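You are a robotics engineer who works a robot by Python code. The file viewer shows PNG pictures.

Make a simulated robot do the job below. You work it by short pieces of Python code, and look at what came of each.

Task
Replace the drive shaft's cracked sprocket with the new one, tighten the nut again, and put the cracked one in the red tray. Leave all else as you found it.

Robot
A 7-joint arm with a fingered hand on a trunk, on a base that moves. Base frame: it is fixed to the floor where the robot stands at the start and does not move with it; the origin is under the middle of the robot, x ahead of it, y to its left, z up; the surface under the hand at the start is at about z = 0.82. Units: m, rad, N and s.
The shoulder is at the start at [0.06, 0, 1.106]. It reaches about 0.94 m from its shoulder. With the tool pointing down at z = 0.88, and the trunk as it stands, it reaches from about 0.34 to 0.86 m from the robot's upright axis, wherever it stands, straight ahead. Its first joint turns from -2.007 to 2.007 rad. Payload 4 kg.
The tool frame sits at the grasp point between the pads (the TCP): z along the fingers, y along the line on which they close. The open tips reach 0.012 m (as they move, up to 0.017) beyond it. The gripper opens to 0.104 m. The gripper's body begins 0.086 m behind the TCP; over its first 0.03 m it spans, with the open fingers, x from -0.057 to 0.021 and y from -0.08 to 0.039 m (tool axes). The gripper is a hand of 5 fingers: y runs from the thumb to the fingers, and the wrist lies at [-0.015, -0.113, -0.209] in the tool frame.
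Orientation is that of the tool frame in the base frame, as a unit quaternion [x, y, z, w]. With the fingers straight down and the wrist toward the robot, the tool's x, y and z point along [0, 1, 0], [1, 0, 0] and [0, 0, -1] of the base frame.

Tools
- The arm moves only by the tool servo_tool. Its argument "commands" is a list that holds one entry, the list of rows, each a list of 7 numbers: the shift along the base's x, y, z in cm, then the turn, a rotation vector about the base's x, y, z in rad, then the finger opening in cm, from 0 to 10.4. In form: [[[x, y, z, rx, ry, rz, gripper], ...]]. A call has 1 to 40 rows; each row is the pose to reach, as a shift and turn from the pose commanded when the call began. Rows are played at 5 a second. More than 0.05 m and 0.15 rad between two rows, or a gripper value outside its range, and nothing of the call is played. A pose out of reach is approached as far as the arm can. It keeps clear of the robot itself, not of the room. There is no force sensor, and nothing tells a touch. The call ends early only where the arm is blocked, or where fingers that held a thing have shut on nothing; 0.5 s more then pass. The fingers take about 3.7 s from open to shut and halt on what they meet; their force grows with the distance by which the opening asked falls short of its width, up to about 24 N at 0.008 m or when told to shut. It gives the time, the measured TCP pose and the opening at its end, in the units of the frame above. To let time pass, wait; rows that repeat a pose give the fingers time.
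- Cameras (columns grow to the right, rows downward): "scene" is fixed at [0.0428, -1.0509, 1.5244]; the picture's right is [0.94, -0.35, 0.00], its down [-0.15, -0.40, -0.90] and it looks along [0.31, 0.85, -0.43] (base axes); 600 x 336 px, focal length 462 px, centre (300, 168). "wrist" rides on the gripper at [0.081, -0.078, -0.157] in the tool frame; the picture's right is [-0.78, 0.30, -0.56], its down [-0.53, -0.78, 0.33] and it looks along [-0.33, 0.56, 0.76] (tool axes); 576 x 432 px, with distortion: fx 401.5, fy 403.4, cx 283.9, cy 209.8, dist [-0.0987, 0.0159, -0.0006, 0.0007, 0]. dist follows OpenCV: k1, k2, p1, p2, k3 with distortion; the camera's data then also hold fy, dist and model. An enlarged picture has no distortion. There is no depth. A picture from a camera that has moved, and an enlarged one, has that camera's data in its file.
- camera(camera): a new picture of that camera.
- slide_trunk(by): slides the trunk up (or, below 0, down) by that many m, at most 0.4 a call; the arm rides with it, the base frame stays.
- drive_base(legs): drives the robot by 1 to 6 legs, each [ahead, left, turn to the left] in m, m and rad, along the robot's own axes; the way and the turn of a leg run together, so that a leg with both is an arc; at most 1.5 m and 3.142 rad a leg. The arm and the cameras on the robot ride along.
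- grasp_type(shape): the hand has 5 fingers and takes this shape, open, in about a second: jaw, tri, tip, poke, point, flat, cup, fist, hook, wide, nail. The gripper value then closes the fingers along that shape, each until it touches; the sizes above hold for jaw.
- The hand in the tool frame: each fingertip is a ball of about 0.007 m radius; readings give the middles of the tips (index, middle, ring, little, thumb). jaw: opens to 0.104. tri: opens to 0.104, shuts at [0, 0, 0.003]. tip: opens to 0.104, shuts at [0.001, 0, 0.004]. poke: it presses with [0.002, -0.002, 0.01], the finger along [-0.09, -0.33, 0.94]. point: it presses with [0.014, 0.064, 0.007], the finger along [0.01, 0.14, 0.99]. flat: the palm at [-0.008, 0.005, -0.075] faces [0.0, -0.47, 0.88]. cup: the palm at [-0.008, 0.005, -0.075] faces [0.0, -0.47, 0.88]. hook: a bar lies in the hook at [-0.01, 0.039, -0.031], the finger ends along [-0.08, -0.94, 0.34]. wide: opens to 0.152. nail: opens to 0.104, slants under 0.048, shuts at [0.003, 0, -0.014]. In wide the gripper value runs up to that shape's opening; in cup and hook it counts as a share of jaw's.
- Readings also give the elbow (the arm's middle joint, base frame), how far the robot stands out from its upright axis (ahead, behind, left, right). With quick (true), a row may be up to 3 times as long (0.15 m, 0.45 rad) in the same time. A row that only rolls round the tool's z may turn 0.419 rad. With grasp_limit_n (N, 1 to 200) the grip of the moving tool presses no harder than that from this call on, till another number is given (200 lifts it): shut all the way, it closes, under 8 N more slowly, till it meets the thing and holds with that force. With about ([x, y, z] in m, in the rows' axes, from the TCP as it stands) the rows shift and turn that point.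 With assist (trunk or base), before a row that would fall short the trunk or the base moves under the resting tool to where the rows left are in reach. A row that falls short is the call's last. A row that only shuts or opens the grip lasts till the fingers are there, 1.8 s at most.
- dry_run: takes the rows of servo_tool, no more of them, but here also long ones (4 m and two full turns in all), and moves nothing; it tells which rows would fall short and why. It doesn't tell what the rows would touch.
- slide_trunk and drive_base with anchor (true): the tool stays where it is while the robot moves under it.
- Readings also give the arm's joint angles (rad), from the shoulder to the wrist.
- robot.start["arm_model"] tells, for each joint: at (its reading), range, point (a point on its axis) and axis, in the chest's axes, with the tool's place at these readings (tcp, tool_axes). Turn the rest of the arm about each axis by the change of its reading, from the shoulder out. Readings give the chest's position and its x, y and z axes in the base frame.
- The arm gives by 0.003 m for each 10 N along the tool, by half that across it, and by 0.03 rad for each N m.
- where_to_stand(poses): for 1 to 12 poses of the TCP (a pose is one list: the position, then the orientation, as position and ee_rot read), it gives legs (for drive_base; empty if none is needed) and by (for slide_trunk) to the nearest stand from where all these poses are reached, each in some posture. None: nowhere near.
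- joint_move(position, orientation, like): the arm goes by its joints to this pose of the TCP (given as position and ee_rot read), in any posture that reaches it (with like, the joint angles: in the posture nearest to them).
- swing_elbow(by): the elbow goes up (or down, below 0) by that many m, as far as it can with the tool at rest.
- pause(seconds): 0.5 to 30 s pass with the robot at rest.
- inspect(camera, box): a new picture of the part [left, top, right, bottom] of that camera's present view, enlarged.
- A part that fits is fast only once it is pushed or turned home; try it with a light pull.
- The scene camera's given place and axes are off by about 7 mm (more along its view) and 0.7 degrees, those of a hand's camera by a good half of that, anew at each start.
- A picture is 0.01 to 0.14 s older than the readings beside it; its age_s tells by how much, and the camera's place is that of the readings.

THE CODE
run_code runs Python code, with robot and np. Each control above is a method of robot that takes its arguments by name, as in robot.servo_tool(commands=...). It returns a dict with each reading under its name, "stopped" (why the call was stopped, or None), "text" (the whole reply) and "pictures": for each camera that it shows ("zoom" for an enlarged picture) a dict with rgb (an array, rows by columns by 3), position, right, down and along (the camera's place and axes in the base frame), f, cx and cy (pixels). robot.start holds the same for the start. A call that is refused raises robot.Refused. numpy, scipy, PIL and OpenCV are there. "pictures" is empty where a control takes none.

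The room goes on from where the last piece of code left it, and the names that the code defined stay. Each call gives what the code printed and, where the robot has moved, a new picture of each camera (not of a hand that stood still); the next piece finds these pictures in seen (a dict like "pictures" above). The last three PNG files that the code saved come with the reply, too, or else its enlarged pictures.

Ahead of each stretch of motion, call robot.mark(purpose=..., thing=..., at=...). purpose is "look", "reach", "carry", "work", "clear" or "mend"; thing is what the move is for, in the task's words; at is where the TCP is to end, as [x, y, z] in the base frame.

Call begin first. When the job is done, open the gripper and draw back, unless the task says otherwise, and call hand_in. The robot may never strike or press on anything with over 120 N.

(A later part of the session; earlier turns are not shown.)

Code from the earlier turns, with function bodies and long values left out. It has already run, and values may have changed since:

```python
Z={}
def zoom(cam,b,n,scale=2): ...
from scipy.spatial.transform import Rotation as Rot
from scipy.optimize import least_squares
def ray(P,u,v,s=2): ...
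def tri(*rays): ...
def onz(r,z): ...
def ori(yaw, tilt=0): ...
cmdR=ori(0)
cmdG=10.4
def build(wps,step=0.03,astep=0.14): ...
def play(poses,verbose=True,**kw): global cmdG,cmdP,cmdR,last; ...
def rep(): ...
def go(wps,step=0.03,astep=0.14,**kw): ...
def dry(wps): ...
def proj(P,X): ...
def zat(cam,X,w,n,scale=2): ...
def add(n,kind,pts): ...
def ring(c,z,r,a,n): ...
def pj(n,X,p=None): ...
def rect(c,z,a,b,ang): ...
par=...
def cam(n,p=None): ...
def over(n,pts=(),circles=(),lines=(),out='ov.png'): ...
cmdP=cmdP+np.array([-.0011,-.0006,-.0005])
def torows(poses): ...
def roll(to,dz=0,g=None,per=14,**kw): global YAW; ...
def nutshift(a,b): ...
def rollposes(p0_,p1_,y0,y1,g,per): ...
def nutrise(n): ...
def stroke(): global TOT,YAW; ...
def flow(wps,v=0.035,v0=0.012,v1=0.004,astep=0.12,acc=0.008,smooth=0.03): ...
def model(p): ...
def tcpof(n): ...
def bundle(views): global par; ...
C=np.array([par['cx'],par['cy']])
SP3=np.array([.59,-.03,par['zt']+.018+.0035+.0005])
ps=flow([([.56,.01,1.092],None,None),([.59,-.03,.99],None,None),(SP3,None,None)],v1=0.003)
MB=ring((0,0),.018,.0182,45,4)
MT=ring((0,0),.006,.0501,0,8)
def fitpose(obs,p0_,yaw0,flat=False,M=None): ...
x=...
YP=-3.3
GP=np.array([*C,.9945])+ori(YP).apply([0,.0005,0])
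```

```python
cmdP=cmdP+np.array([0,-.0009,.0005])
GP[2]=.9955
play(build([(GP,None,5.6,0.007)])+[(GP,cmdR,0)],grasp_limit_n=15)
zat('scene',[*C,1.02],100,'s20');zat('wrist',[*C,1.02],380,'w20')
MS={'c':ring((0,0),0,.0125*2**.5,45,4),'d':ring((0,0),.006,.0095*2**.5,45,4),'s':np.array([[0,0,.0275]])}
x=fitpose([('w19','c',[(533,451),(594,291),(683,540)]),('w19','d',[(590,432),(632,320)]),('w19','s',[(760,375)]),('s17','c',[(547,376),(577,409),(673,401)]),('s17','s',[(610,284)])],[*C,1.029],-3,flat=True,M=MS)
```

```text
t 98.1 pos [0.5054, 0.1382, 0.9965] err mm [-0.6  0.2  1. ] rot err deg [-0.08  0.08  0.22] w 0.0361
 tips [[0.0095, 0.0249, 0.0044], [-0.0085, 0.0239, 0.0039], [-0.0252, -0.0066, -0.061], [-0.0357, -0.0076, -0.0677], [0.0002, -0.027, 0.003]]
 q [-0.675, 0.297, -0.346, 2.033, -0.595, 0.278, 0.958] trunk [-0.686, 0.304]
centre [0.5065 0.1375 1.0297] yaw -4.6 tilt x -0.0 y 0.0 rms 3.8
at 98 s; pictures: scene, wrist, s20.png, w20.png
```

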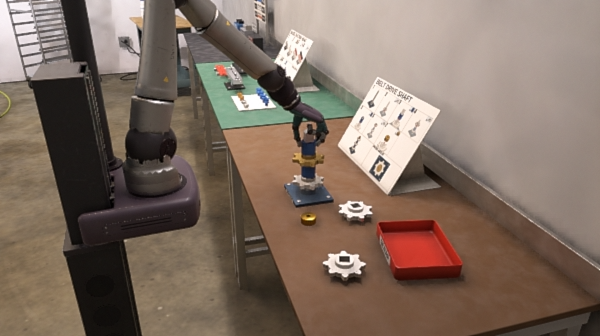

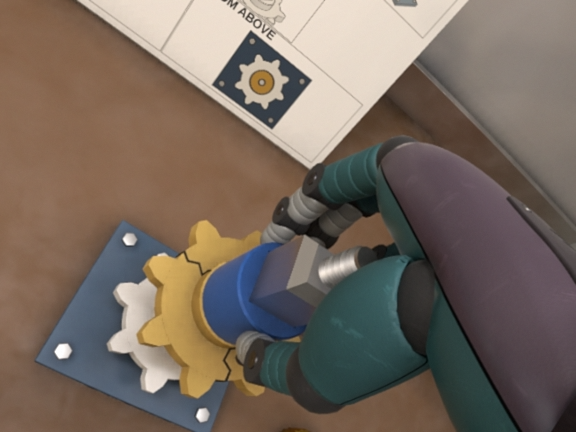

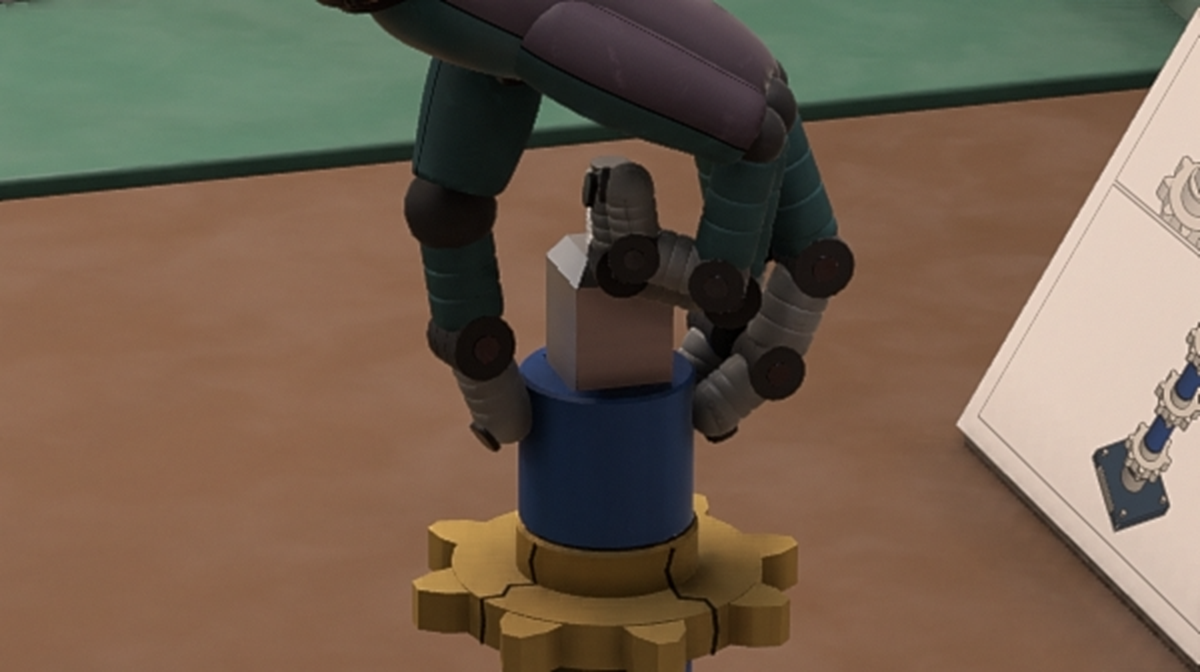

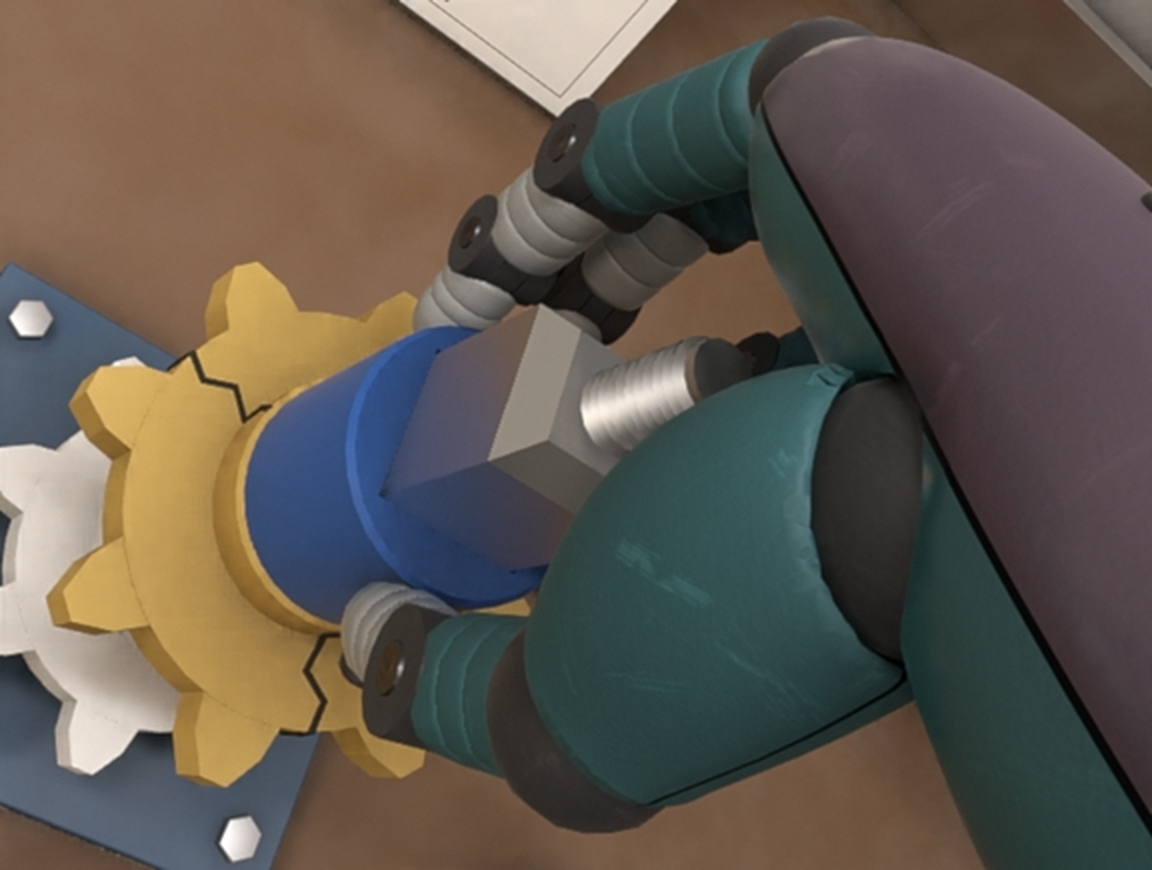

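```python
SPP=np.array([.46,-.10,par['zt']+(.9955-(par['z2']+.012))])
robot.mark(purpose='carry',thing='spacer',at=[float(x) for x in SPP])
go([(GP+[0,0,.008],None,None,.004),(GP+[0,0,.072],None,None,.008),(GP+[0,0,.108],None,None,.012)])
zat('scene',[*C,1.07],100,'s21');zat('wrist',[*C,1.1],300,'w21')
```

```text
t 101.4 pos [0.5068, 0.138, 1.1061] err mm [ 0.8 -0.   2.6] rot err deg [-0.16  0.    0.06] w 0.0355
 tips [[0.0095, 0.0242, 0.0045], [-0.008, 0.0244, 0.0041], [-0.0247, -0.0038, -0.0668], [-0.0374, -0.0057, -0.0706], [0.0002, -0.0276, 0.0026]]
 q [-0.59, 0.099, -0.236, 1.883, -0.405, 0.599, 0.688] trunk [-0.686, 0.304]
at 101 s; pictures: scene, wrist, s21.png, w21.png
```

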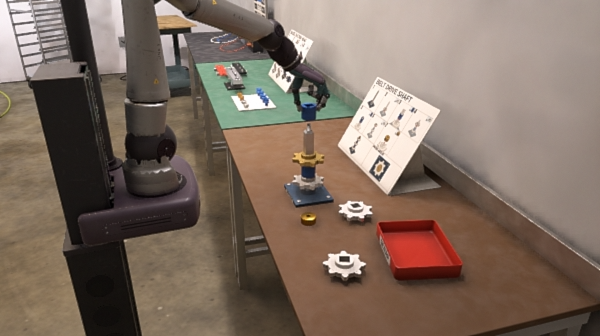

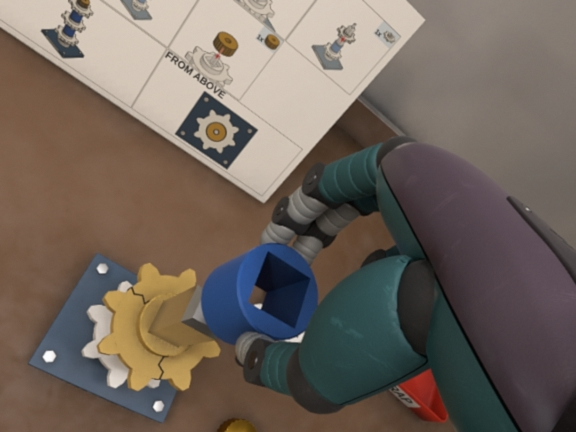

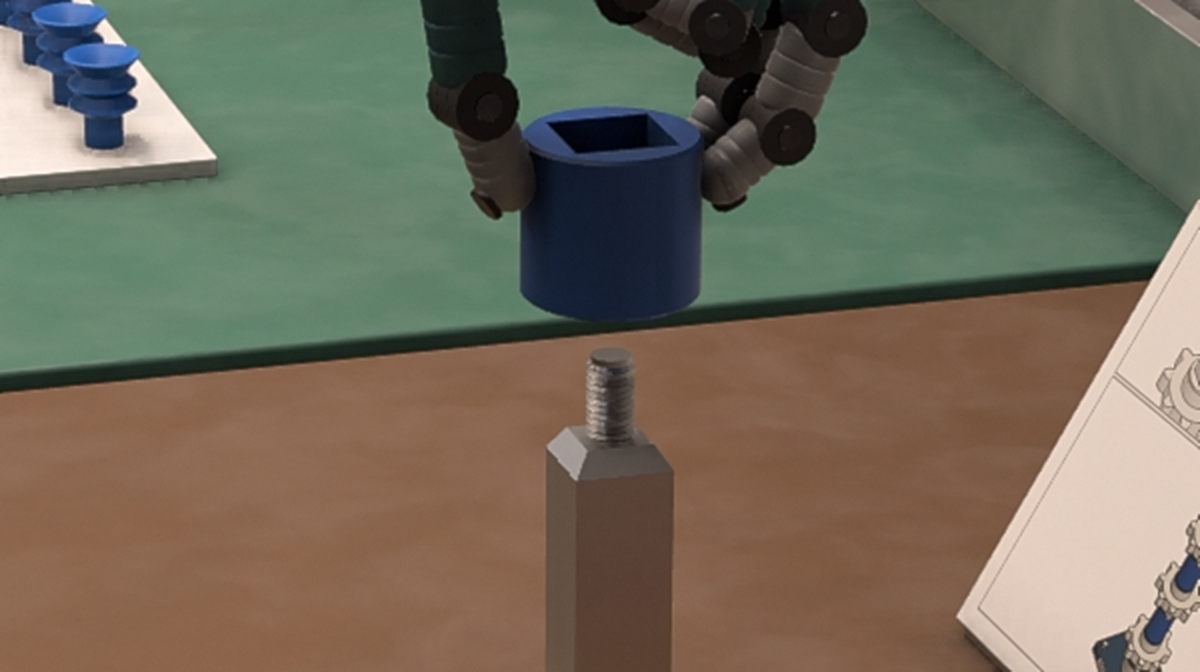

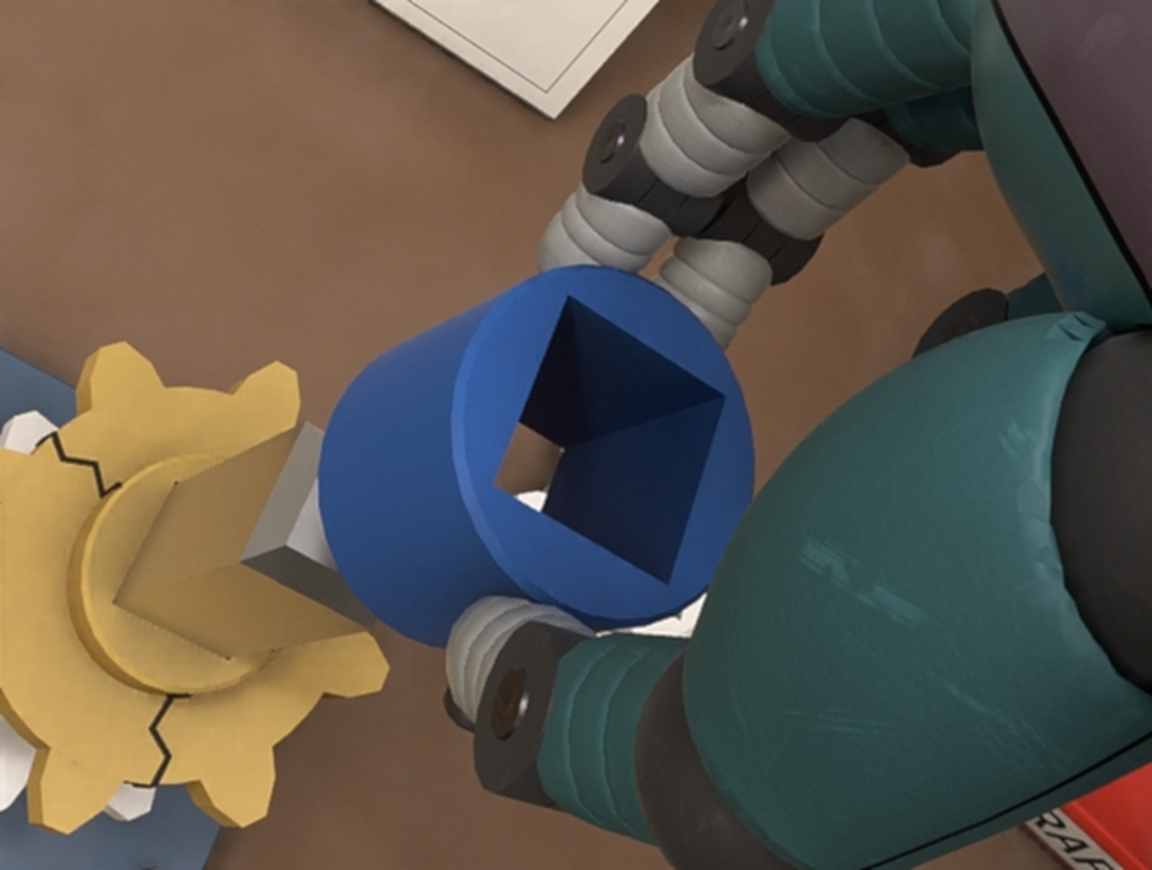

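```python
MP={'b':ring((0,0),.02,.0182,45,4),'l':ring((0,0),-.02,.0182,45,4)}
x=fitpose([('w21','b',[(568,295),(726,396),(669,584),(496,485)]),('w21','l',[(564,449)]),('s21','b',[(546,121),(647,113),(678,144),(577,152)])],[*C,1.091],-3,M=MP)
print('in tool',cmdR.inv().apply(x[:3]-cmdP),tcpof('w21')-cmdP)
SPP=np.array([.46,-.10,par['zt']+.0333+.0003])
ps=flow([([.475,-.04,1.10],None,None),([.46,-.10,.99],None,None),(SPP,None,None)],v1=0.003)
print(robot.dry_run(commands=[[[float(x) for x in r] for r in torows(ps)]])['text'])
play(ps)
zat('scene',SPP,100,'s22');zat('wrist',SPP,300,'w22')
```

```text
centre [0.5053 0.1373 1.0933] yaw -3.4 tilt x 0.1 y 0.0 rms 1.4
in tool [-0.0007 -0.0007  0.0102] [-0.     -0.0014  0.0028]
every row is in reach
fingertips at the last pose, as now bent (base frame): [[0.485, -0.092, 0.851], [0.484, -0.109, 0.851], [0.455, -0.124, 0.921], [0.452, -0.136, 0.925], [0.432, -0.098, 0.852]]
t 105.9 pos [0.4597, -0.0993, 0.8563] err mm [-0.3  0.7  1.4] rot err deg [0.   0.   0.22] w 0.035
 tips [[0.0095, 0.0242, 0.0045], [-0.0088, 0.0239, 0.0037], [-0.0247, -0.0038, -0.0668], [-0.0374, -0.0057, -0.0706], [0.0002, -0.0276, 0.0026]]
 q [-0.007, 0.634, -0.412, 2.234, 2.318, 0.494, -2.454] trunk [-0.686, 0.304]
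at 106 s; pictures: scene, wrist, s22.png, w22.png
```

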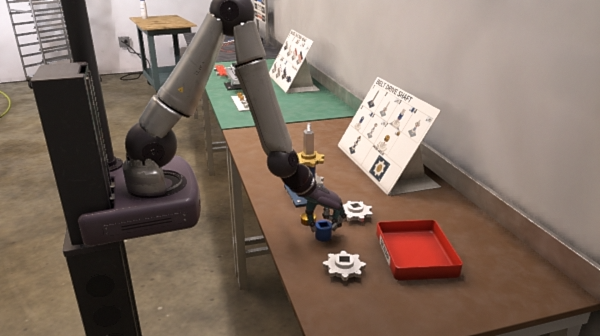

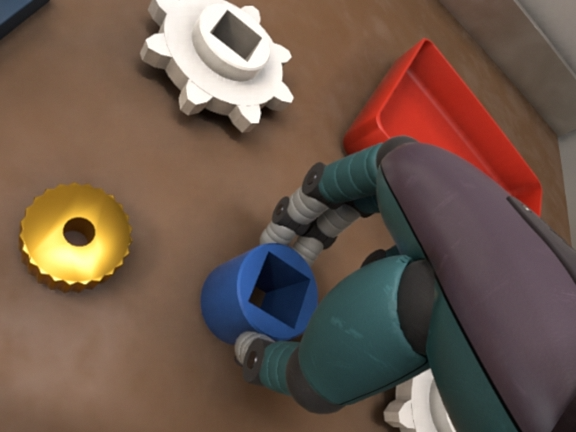

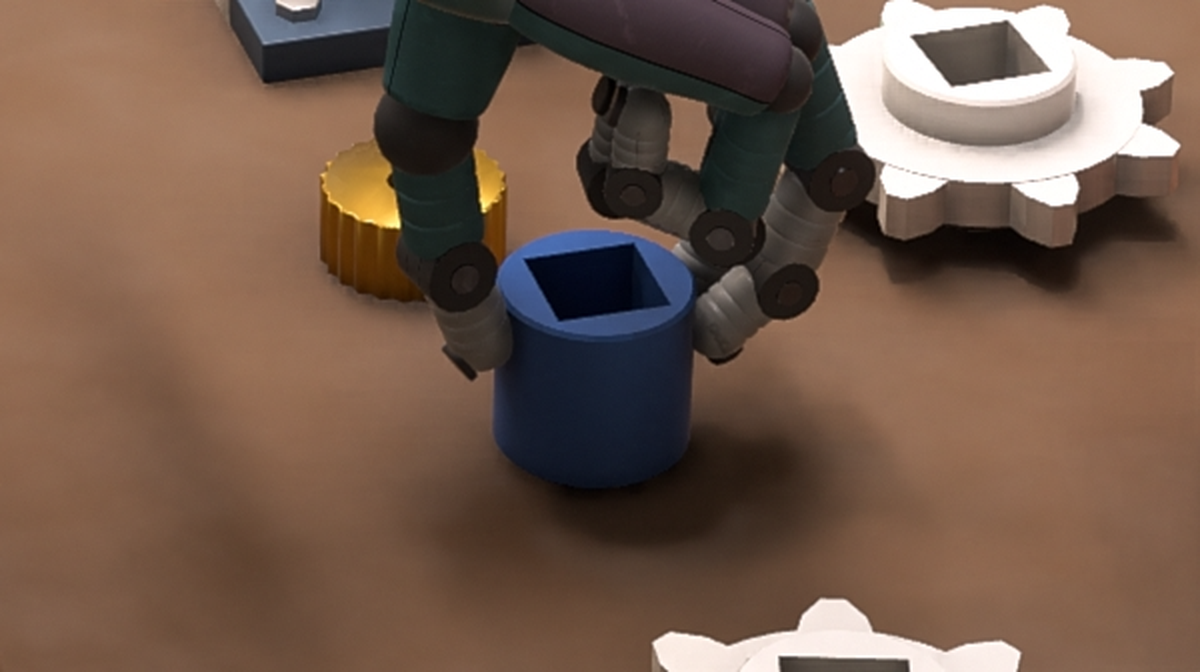

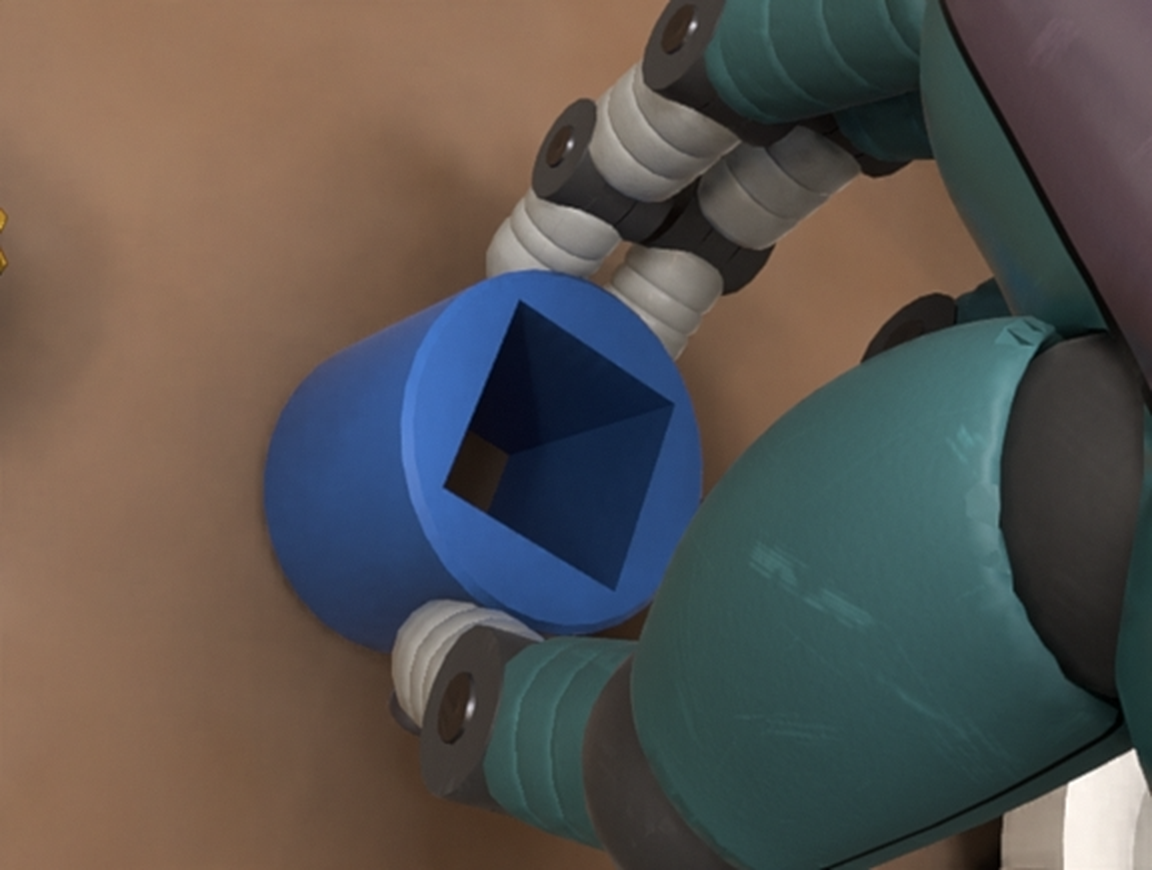

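```python
xsp=fitpose([('w22','b',[(519,299),(675,403),(615,590),(443,487)]),('w22','l',[(510,455)]),('s22','b',[(523,259),(636,243),(670,305),(557,321)])],SPP-[0,0,.013],-3,M=MP)
zat('wrist',[.45,-.012,.84],200,'w22n');zat('wrist',[.587,-.03,.845],200,'w22s')
TILT=31;YT=19.2
RT=ori(YT,TILT)
G2=np.array([*C,par['z2']-.006])-RT.apply([0,0,.0035]);print(G2)
cmdG0=cmdG;cmdG=5.6
ps2=flow([([.46,-.10,.90],None,6),([.475,-.04,1.06],ori(12,20),8.5),([*G2[:2],1.075],RT,9.8),([*G2[:2],.975],None,None)],v1=0.008,smooth=.025)
cmdG=cmdG0
print(len(ps2),robot.dry_run(commands=[[[float(x) for x in r] for r in torows(ps2+[(G2,RT,9.8)])]])['text'])
```

```text
centre [ 0.4592 -0.0977  0.8414] yaw -4.4 tilt x 0.8 y 0.2 rms 0.9
[0.5061 0.1364 0.9472]
19 every row is in reach
fingertips at the last pose, as now bent (base frame): [[0.526, 0.154, 0.949], [0.531, 0.14, 0.939], [0.521, 0.084, 0.991], [0.523, 0.071, 0.988], [0.479, 0.129, 0.945]]
at 106 s; pictures: scene, wrist, w22n.png, w22s.png
```

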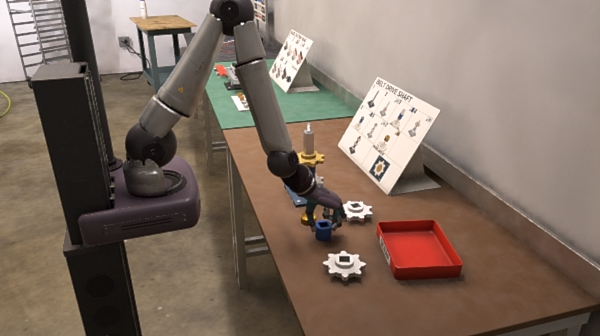

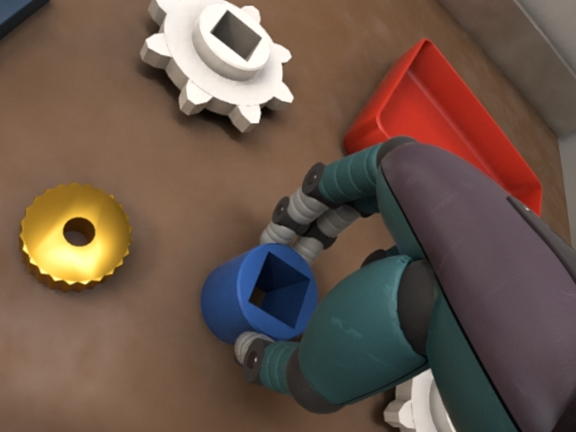

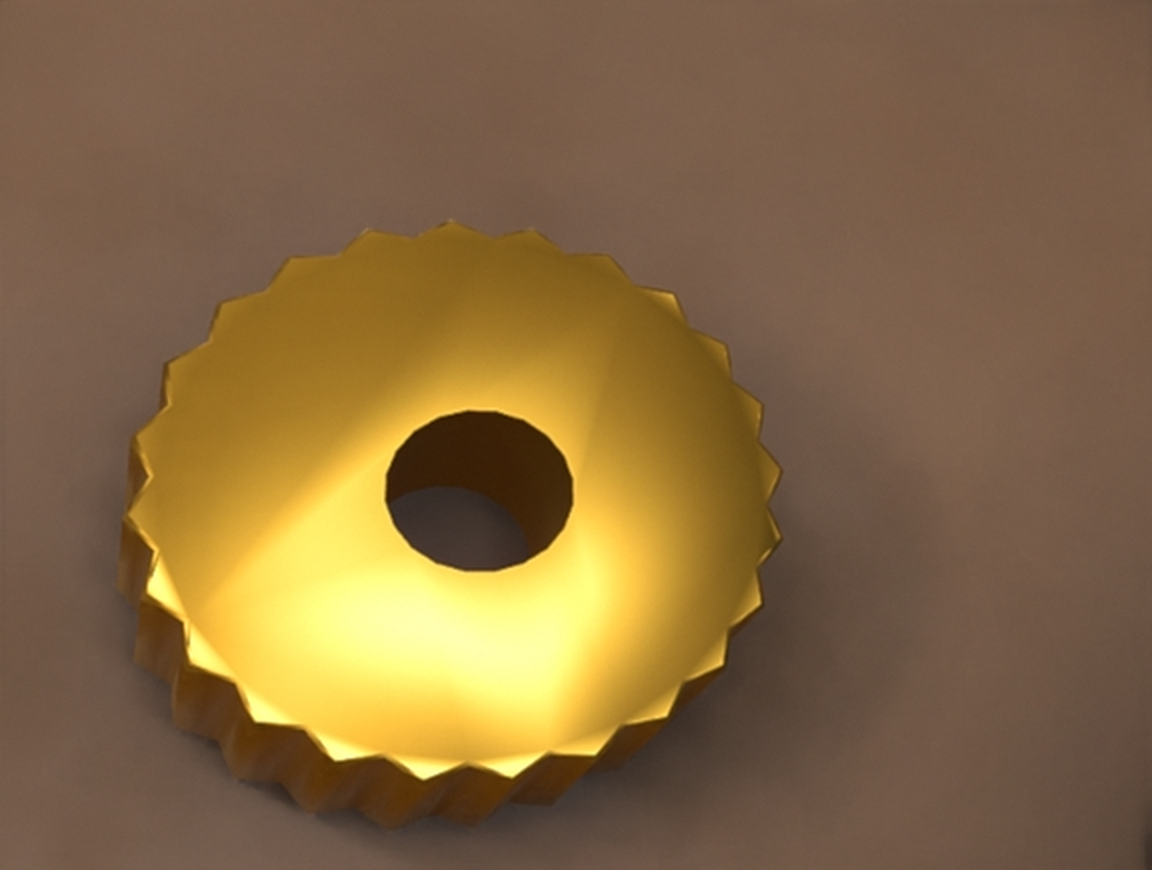

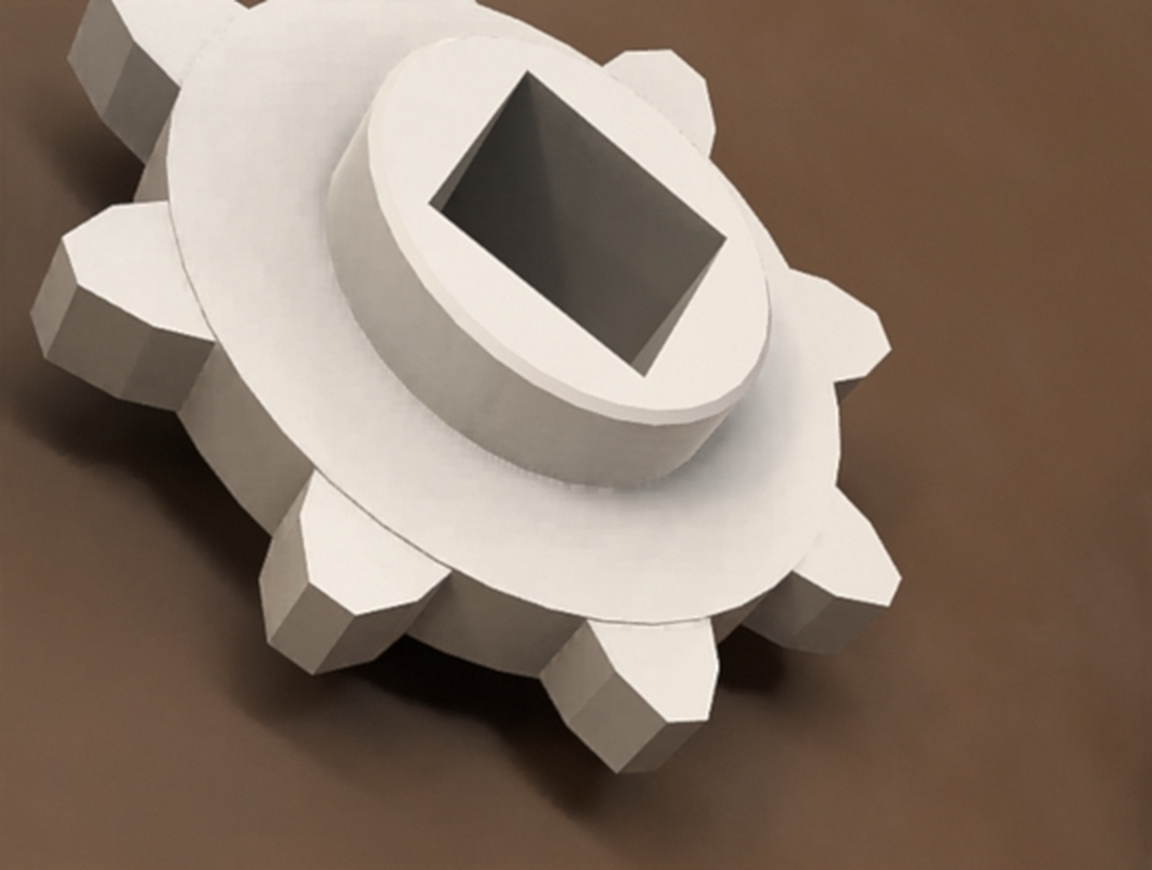

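```python
def toolray(n,u,v):
    o,d=ray(cam(n),u,v);R=Z[n]['cmdR'].inv();return R.apply(o-Z[n]['tcp']),R.apply(d)
print('little PIP cap',tri(toolray('s20',715,286),toolray('s16',795,227)))
for xx in(-.034,-.038):
    o,d=toolray('s20',737,300);p=o+d*(xx-o[0])/d[0];print('ring PIP cap',p,'lowest rel grip centre',ori(0,TILT).apply(p+[0,0,.0075-.0035]))
robot.mark(purpose='clear',thing='spacer',at=[.46,-.10,.9])
play([(cmdP.copy(),cmdR,5.6)],verbose=False)
robot.mark(purpose='reach',thing='cracked sprocket',at=[float(x) for x in G2])
side=ori(YT).apply([1,0,0])
ps2=flow([([.46,-.10,.91],None,6.2),([*(G2-side*.085)[:2],.995],RT,9.6),([*G2[:2],.975],None,9.8)],v1=0.008,smooth=.025)
t=robot.dry_run(commands=[[[float(x) for x in r] for r in torows(ps2+[(G2,RT,9.8)])]])['text'];print(t)
if t.startswith('every'):
    play(ps2)
    zat('scene',[*C,1.0],110,'s23');zat('wrist',[*C,.98],440,'w23')
```

```text
little PIP cap (array([-0.0542,  0.0088, -0.047 ]), [np.float64(0.00023869897731980006), np.float64(0.00023869897731983072)])
ring PIP cap [-0.034   0.0215 -0.0347] lowest rel grip centre [ 0.0215 -0.045   0.0088]
ring PIP cap [-0.038   0.0201 -0.0364] lowest rel grip centre [ 0.0201 -0.0493  0.0082]
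every row is in reach
fingertips at the last pose, as now bent (base frame): [[0.536, 0.158, 0.949], [0.541, 0.144, 0.94], [0.516, 0.088, 0.982], [0.52, 0.075, 0.982], [0.472, 0.127, 0.945]]
t 111.3 pos [0.5072, 0.1392, 0.9761] err mm [1.1 2.8 1.1] rot err deg [-0.16  0.16 -0.05] w 0.0957
 tips [[0.0074, 0.0557, 0.0036], [-0.0078, 0.055, 0.0045], [-0.0252, -0.0073, -0.0548], [-0.0369, -0.0093, -0.0617], [0.0006, -0.0561, 0.0029]]
 q [0.047, 0.464, 0.014, 1.991, 1.374, 0.653, -1.328] trunk [-0.686, 0.304]
at 111 s; pictures: scene, wrist, s23.png, w23.png
```

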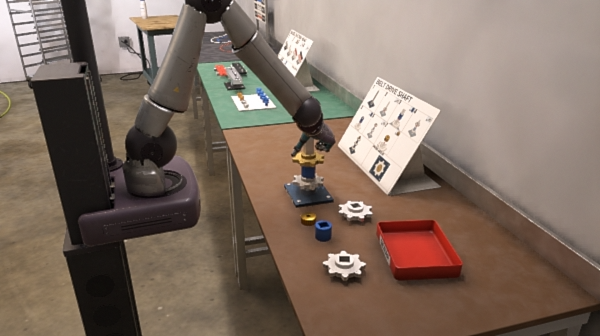

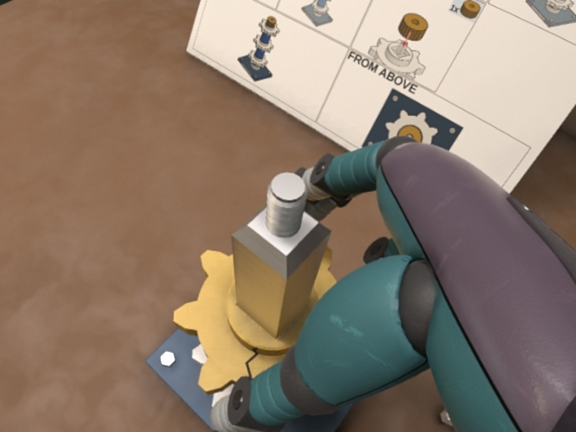

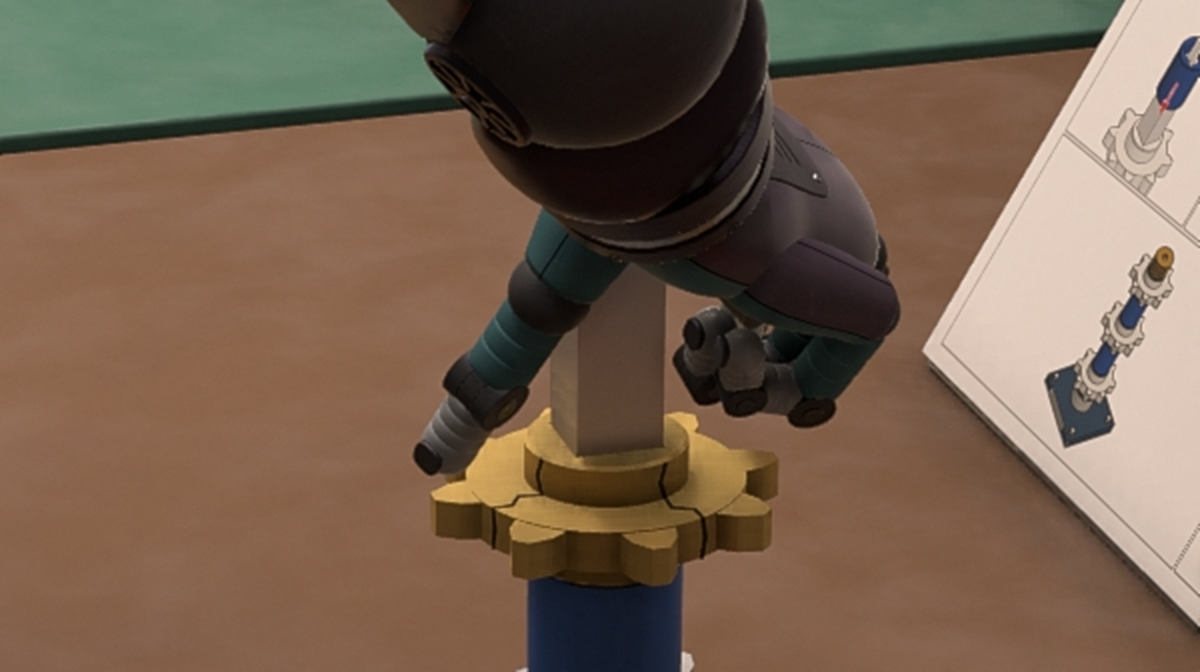

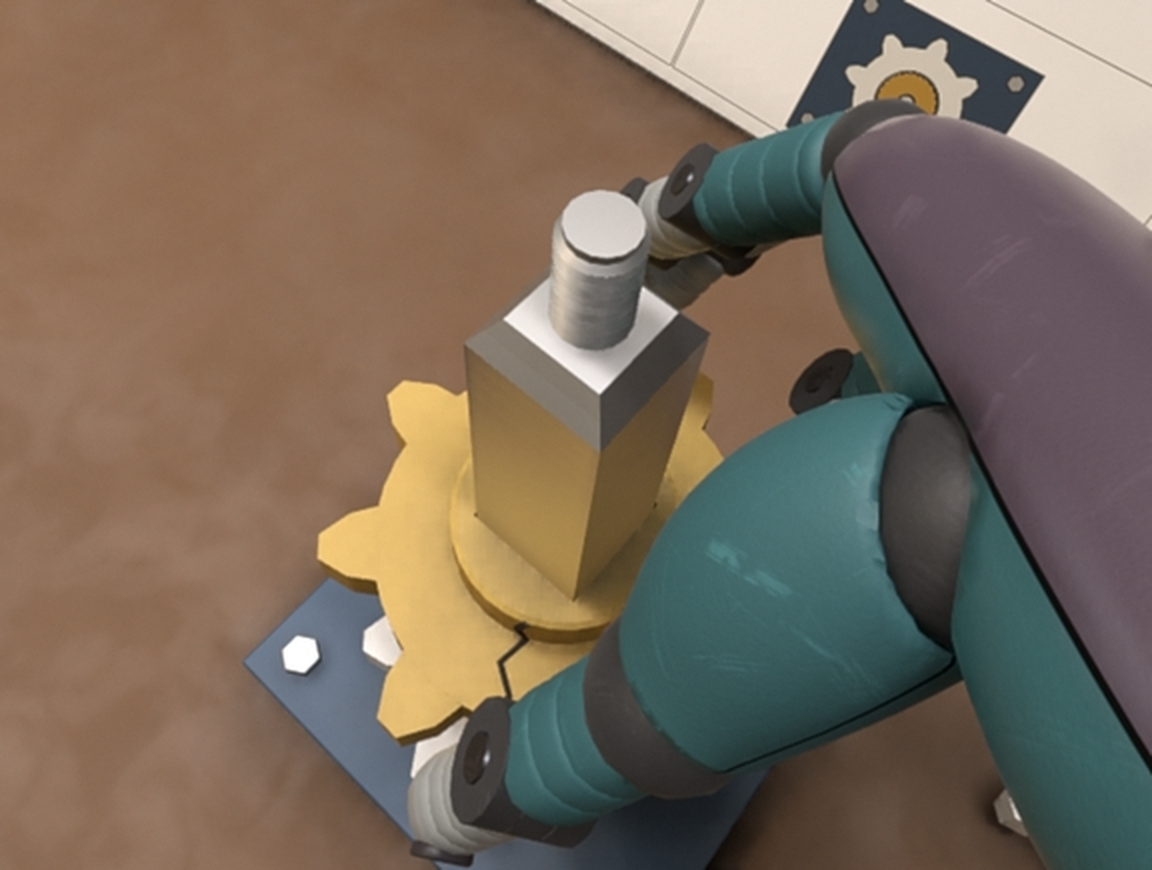

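```python
W=[n for n in Z if Z[n].get('cam')=='wrist' and 'tcp' in Z[n] and n[-1].isdigit() and '_' not in n]
def Mof(P): return Rot.from_matrix(np.stack([P['right'],P['down'],P['along']],1))
cs=np.array([Z[n]['rot'].inv().apply(Z[n]['position']-Z[n]['tcp']) for n in W]);print(cs.mean(0),cs.std(0))
CN=cs.mean(0);RN=Rot.concatenate([Z[n]['rot'].inv()*Mof(Z[n]) for n in W]).mean()
def toolof(n):
    R=Mof(Z[n])*RN.inv();return Z[n]['position']-R.apply(CN),R
def tcpof(n): return toolof(n)[0]
for n in W[-9:]: print(n,(tcpof(n)-Z[n]['cmdP'])*1000,(Z[n]['tcp']-Z[n]['cmdP'])*1000)
for uv in [(465,344),(600,450),(709,335)]: print(onz(ray(cam('w23'),*uv),1.0295)[:2]-C)
for uv in [(474,516),(574,599),(656,506)]: print(onz(ray(cam('w23'),*uv),.9622)[:2]-C)
print(onz(ray(cam('w23'),603,224),1.0565)[:2]-C)
for uv in [(396,389),(319,545),(387,726)]:
    p=onz(ray(cam('w23'),*uv),.9502)[:2]-C;print(np.linalg.norm(p),np.degrees(np.arctan2(p[1],p[0]))%45-45)
```

```text
[ 0.0807 -0.0777 -0.1566] [0.0013 0.0007 0.0008]
w15 [ 0.8503 -1.1774  0.2104] [ 0.3988 -0.1589  0.7   ]
w16 [ 0.2461 -1.1149 -0.2185] [-1.2012 -0.9589  0.8556]
w17 [-0.9577 -0.3255  1.3505] [ 0.2165 -1.2036  1.1556]
w18 [-2.0782 -0.7757  0.2973] [-1.9    -1.1     0.5793]
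w19 [ 1.2067 -0.8179  0.7334] [ 0.573  -1.1297  0.7   ]
w20 [0.0349 1.3336 0.7372] [-0.627   0.1703  1.    ]
w21 [-0.2691 -1.2322  3.2688] [ 0.773  -0.0297  2.6   ]
w22 [-0.2992  1.4177 -0.2599] [-0.3     0.7     1.3793]
w23 [1.1983 0.9063 0.3714] [1.0793 2.8439 1.1   ]
[-0.0104  0.012 ]
[-0.0115 -0.0122]
[ 0.0126 -0.0139]
[-0.0106  0.0125]
[-0.0114 -0.0128]
[ 0.0133 -0.0146]
[ 0.001  -0.0008]
0.04850373809611963 -5.044691372211275
0.04785796624615535 -4.045719772200869
0.04797511295668178 -2.4082361092778513
at 111 s; pictures: none, as the robot has not moved
```

```python
G2c=G2+[0,-.002,-.0003]
play(build([(G2c,None,9.4,0.007)])+[(G2c,cmdR,0)],grasp_limit_n=12)
zat('scene',[*C,.98],100,'s24');zat('wrist',[*C,.97],460,'w24')
```

```text
t 114.3 pos [0.5083, 0.1364, 0.9468] err mm [ 2.2  2.  -0.1] rot err deg [-0.12  0.26 -0.13] w 0.0827
 tips [[0.0079, 0.0431, 0.0034], [-0.0082, 0.046, 0.0032], [-0.0259, -0.0068, -0.0627], [-0.0356, -0.0064, -0.0681], [0.0019, -0.047, 0.0051]]
 q [0.072, 0.538, 0.037, 1.995, 1.463, 0.634, -1.45] trunk [-0.686, 0.304]
at 114 s; pictures: scene, wrist, s24.png, w24.png
```

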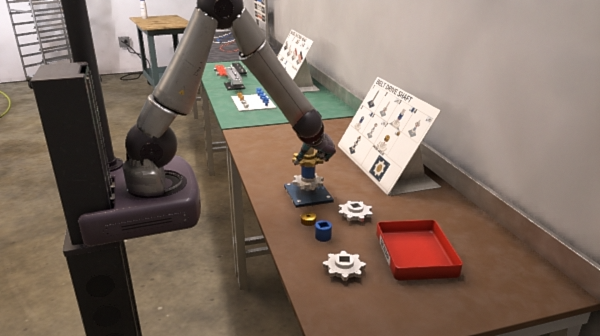

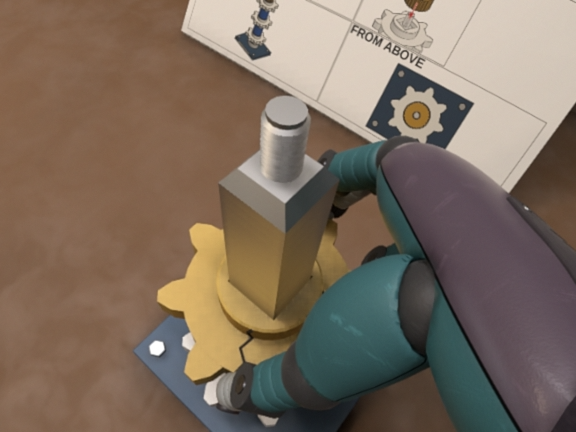

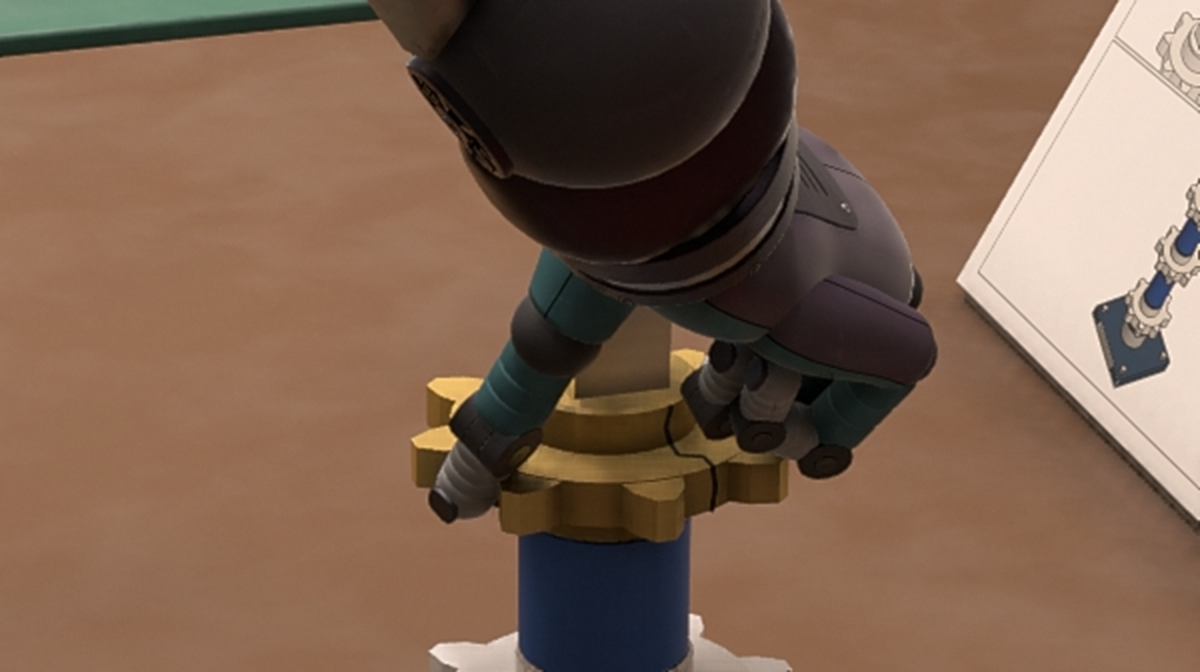

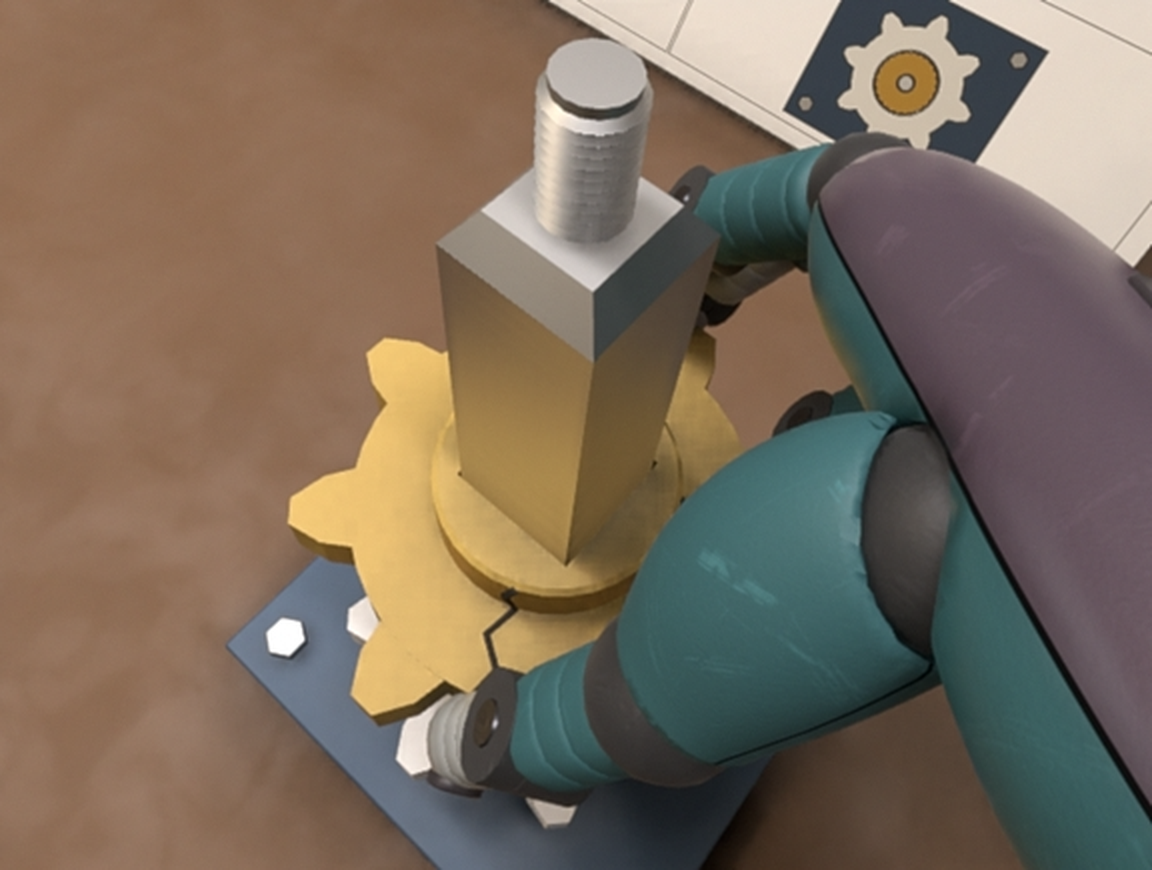

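```python
robot.mark(purpose='carry',thing='cracked sprocket',at=[.652,-.238,.846])
G2d=G2c+[.001,.0003,0]
go([(G2d+[0,0,.008],None,None,.004),(G2d+[0,0,.03],None,None,.0075)])
zat('scene',[*C,1.0],100,'s25');zat('wrist',[*C,1.0],460,'w25')
```

```text
t 116.0 pos [0.5087, 0.1356, 0.9773] err mm [1.6 0.9 0.4] rot err deg [-0.12  0.26 -0.13] w 0.083
 tips [[0.0079, 0.0431, 0.0034], [-0.0081, 0.0457, 0.0045], [-0.0252, -0.0042, -0.0663], [-0.0366, -0.0048, -0.07], [0.0007, -0.0461, 0.0054]]
 q [0.058, 0.464, 0.019, 1.988, 1.363, 0.656, -1.319] trunk [-0.686, 0.304]
at 116 s; pictures: scene, wrist, s25.png, w25.png
```

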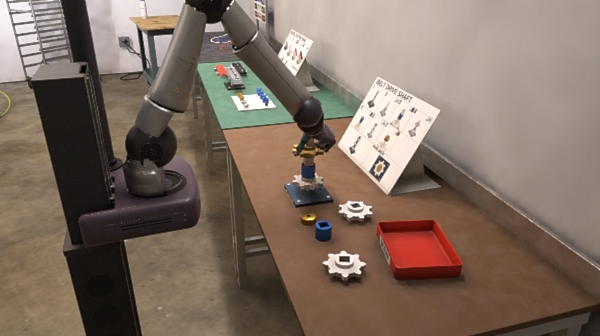

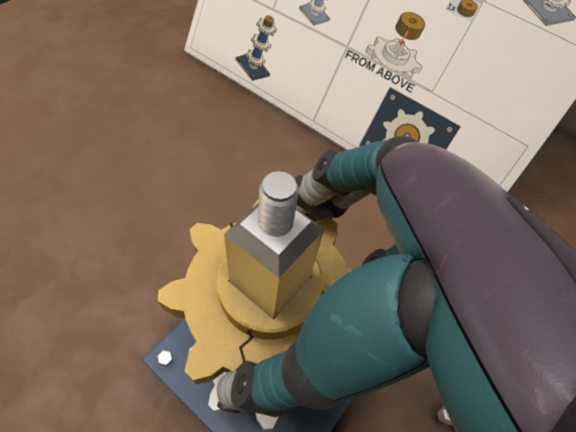

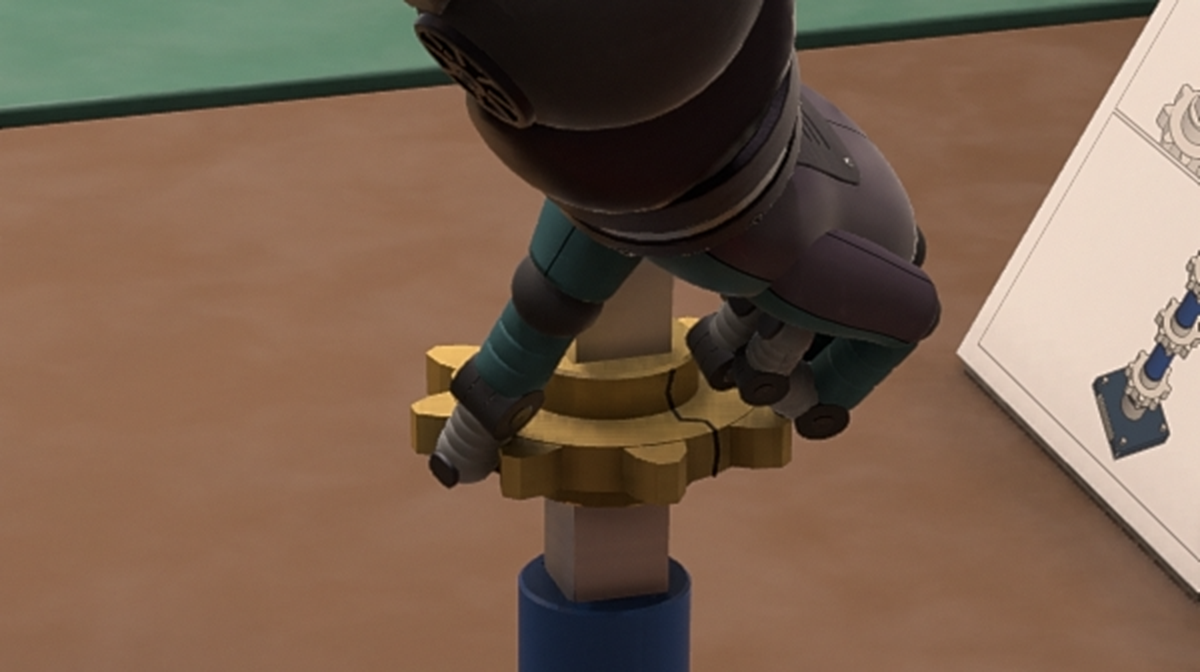

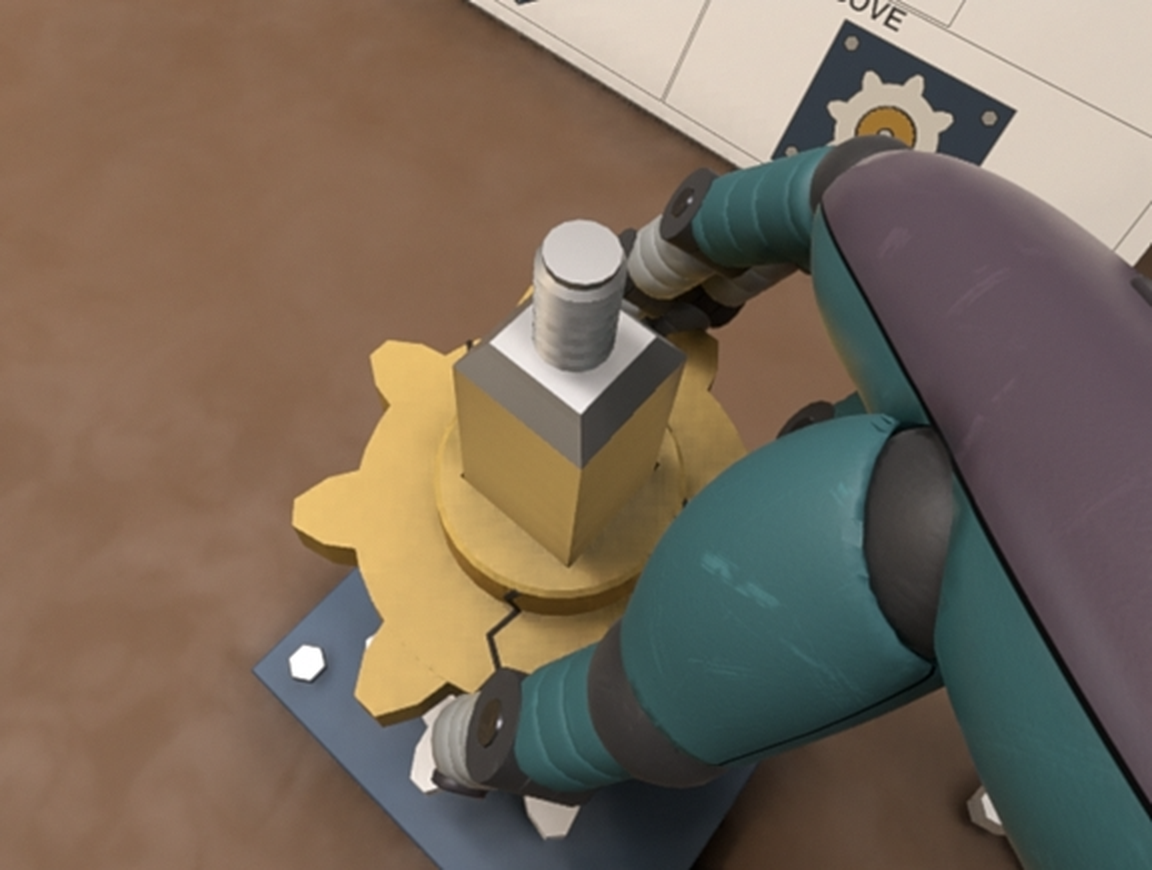

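```python
go([(G2d+[0,0,.09],None,None,.012),(G2d+[0,0,.118],None,None,.007),(G2d+[0,0,.146],None,None,.01)])
zat('scene',[*C,1.07],100,'s26');zat('wrist',[*C,1.09],400,'w26')
```

```text
t 118.9 pos [0.5066, 0.1345, 1.0927] err mm [-0.5 -0.2 -0.2] rot err deg [-0.16  0.16 -0.05] w 0.0796
 tips [[0.0072, 0.0411, 0.004], [-0.0097, 0.0456, 0.0046], [-0.0252, -0.0042, -0.0663], [-0.0366, -0.0048, -0.07], [-0.0004, -0.0466, 0.0043]]
 q [0.002, 0.23, -0.049, 1.885, 1.026, 0.799, -0.862] trunk [-0.686, 0.304]
at 119 s; pictures: scene, wrist, s26.png, w26.png
```

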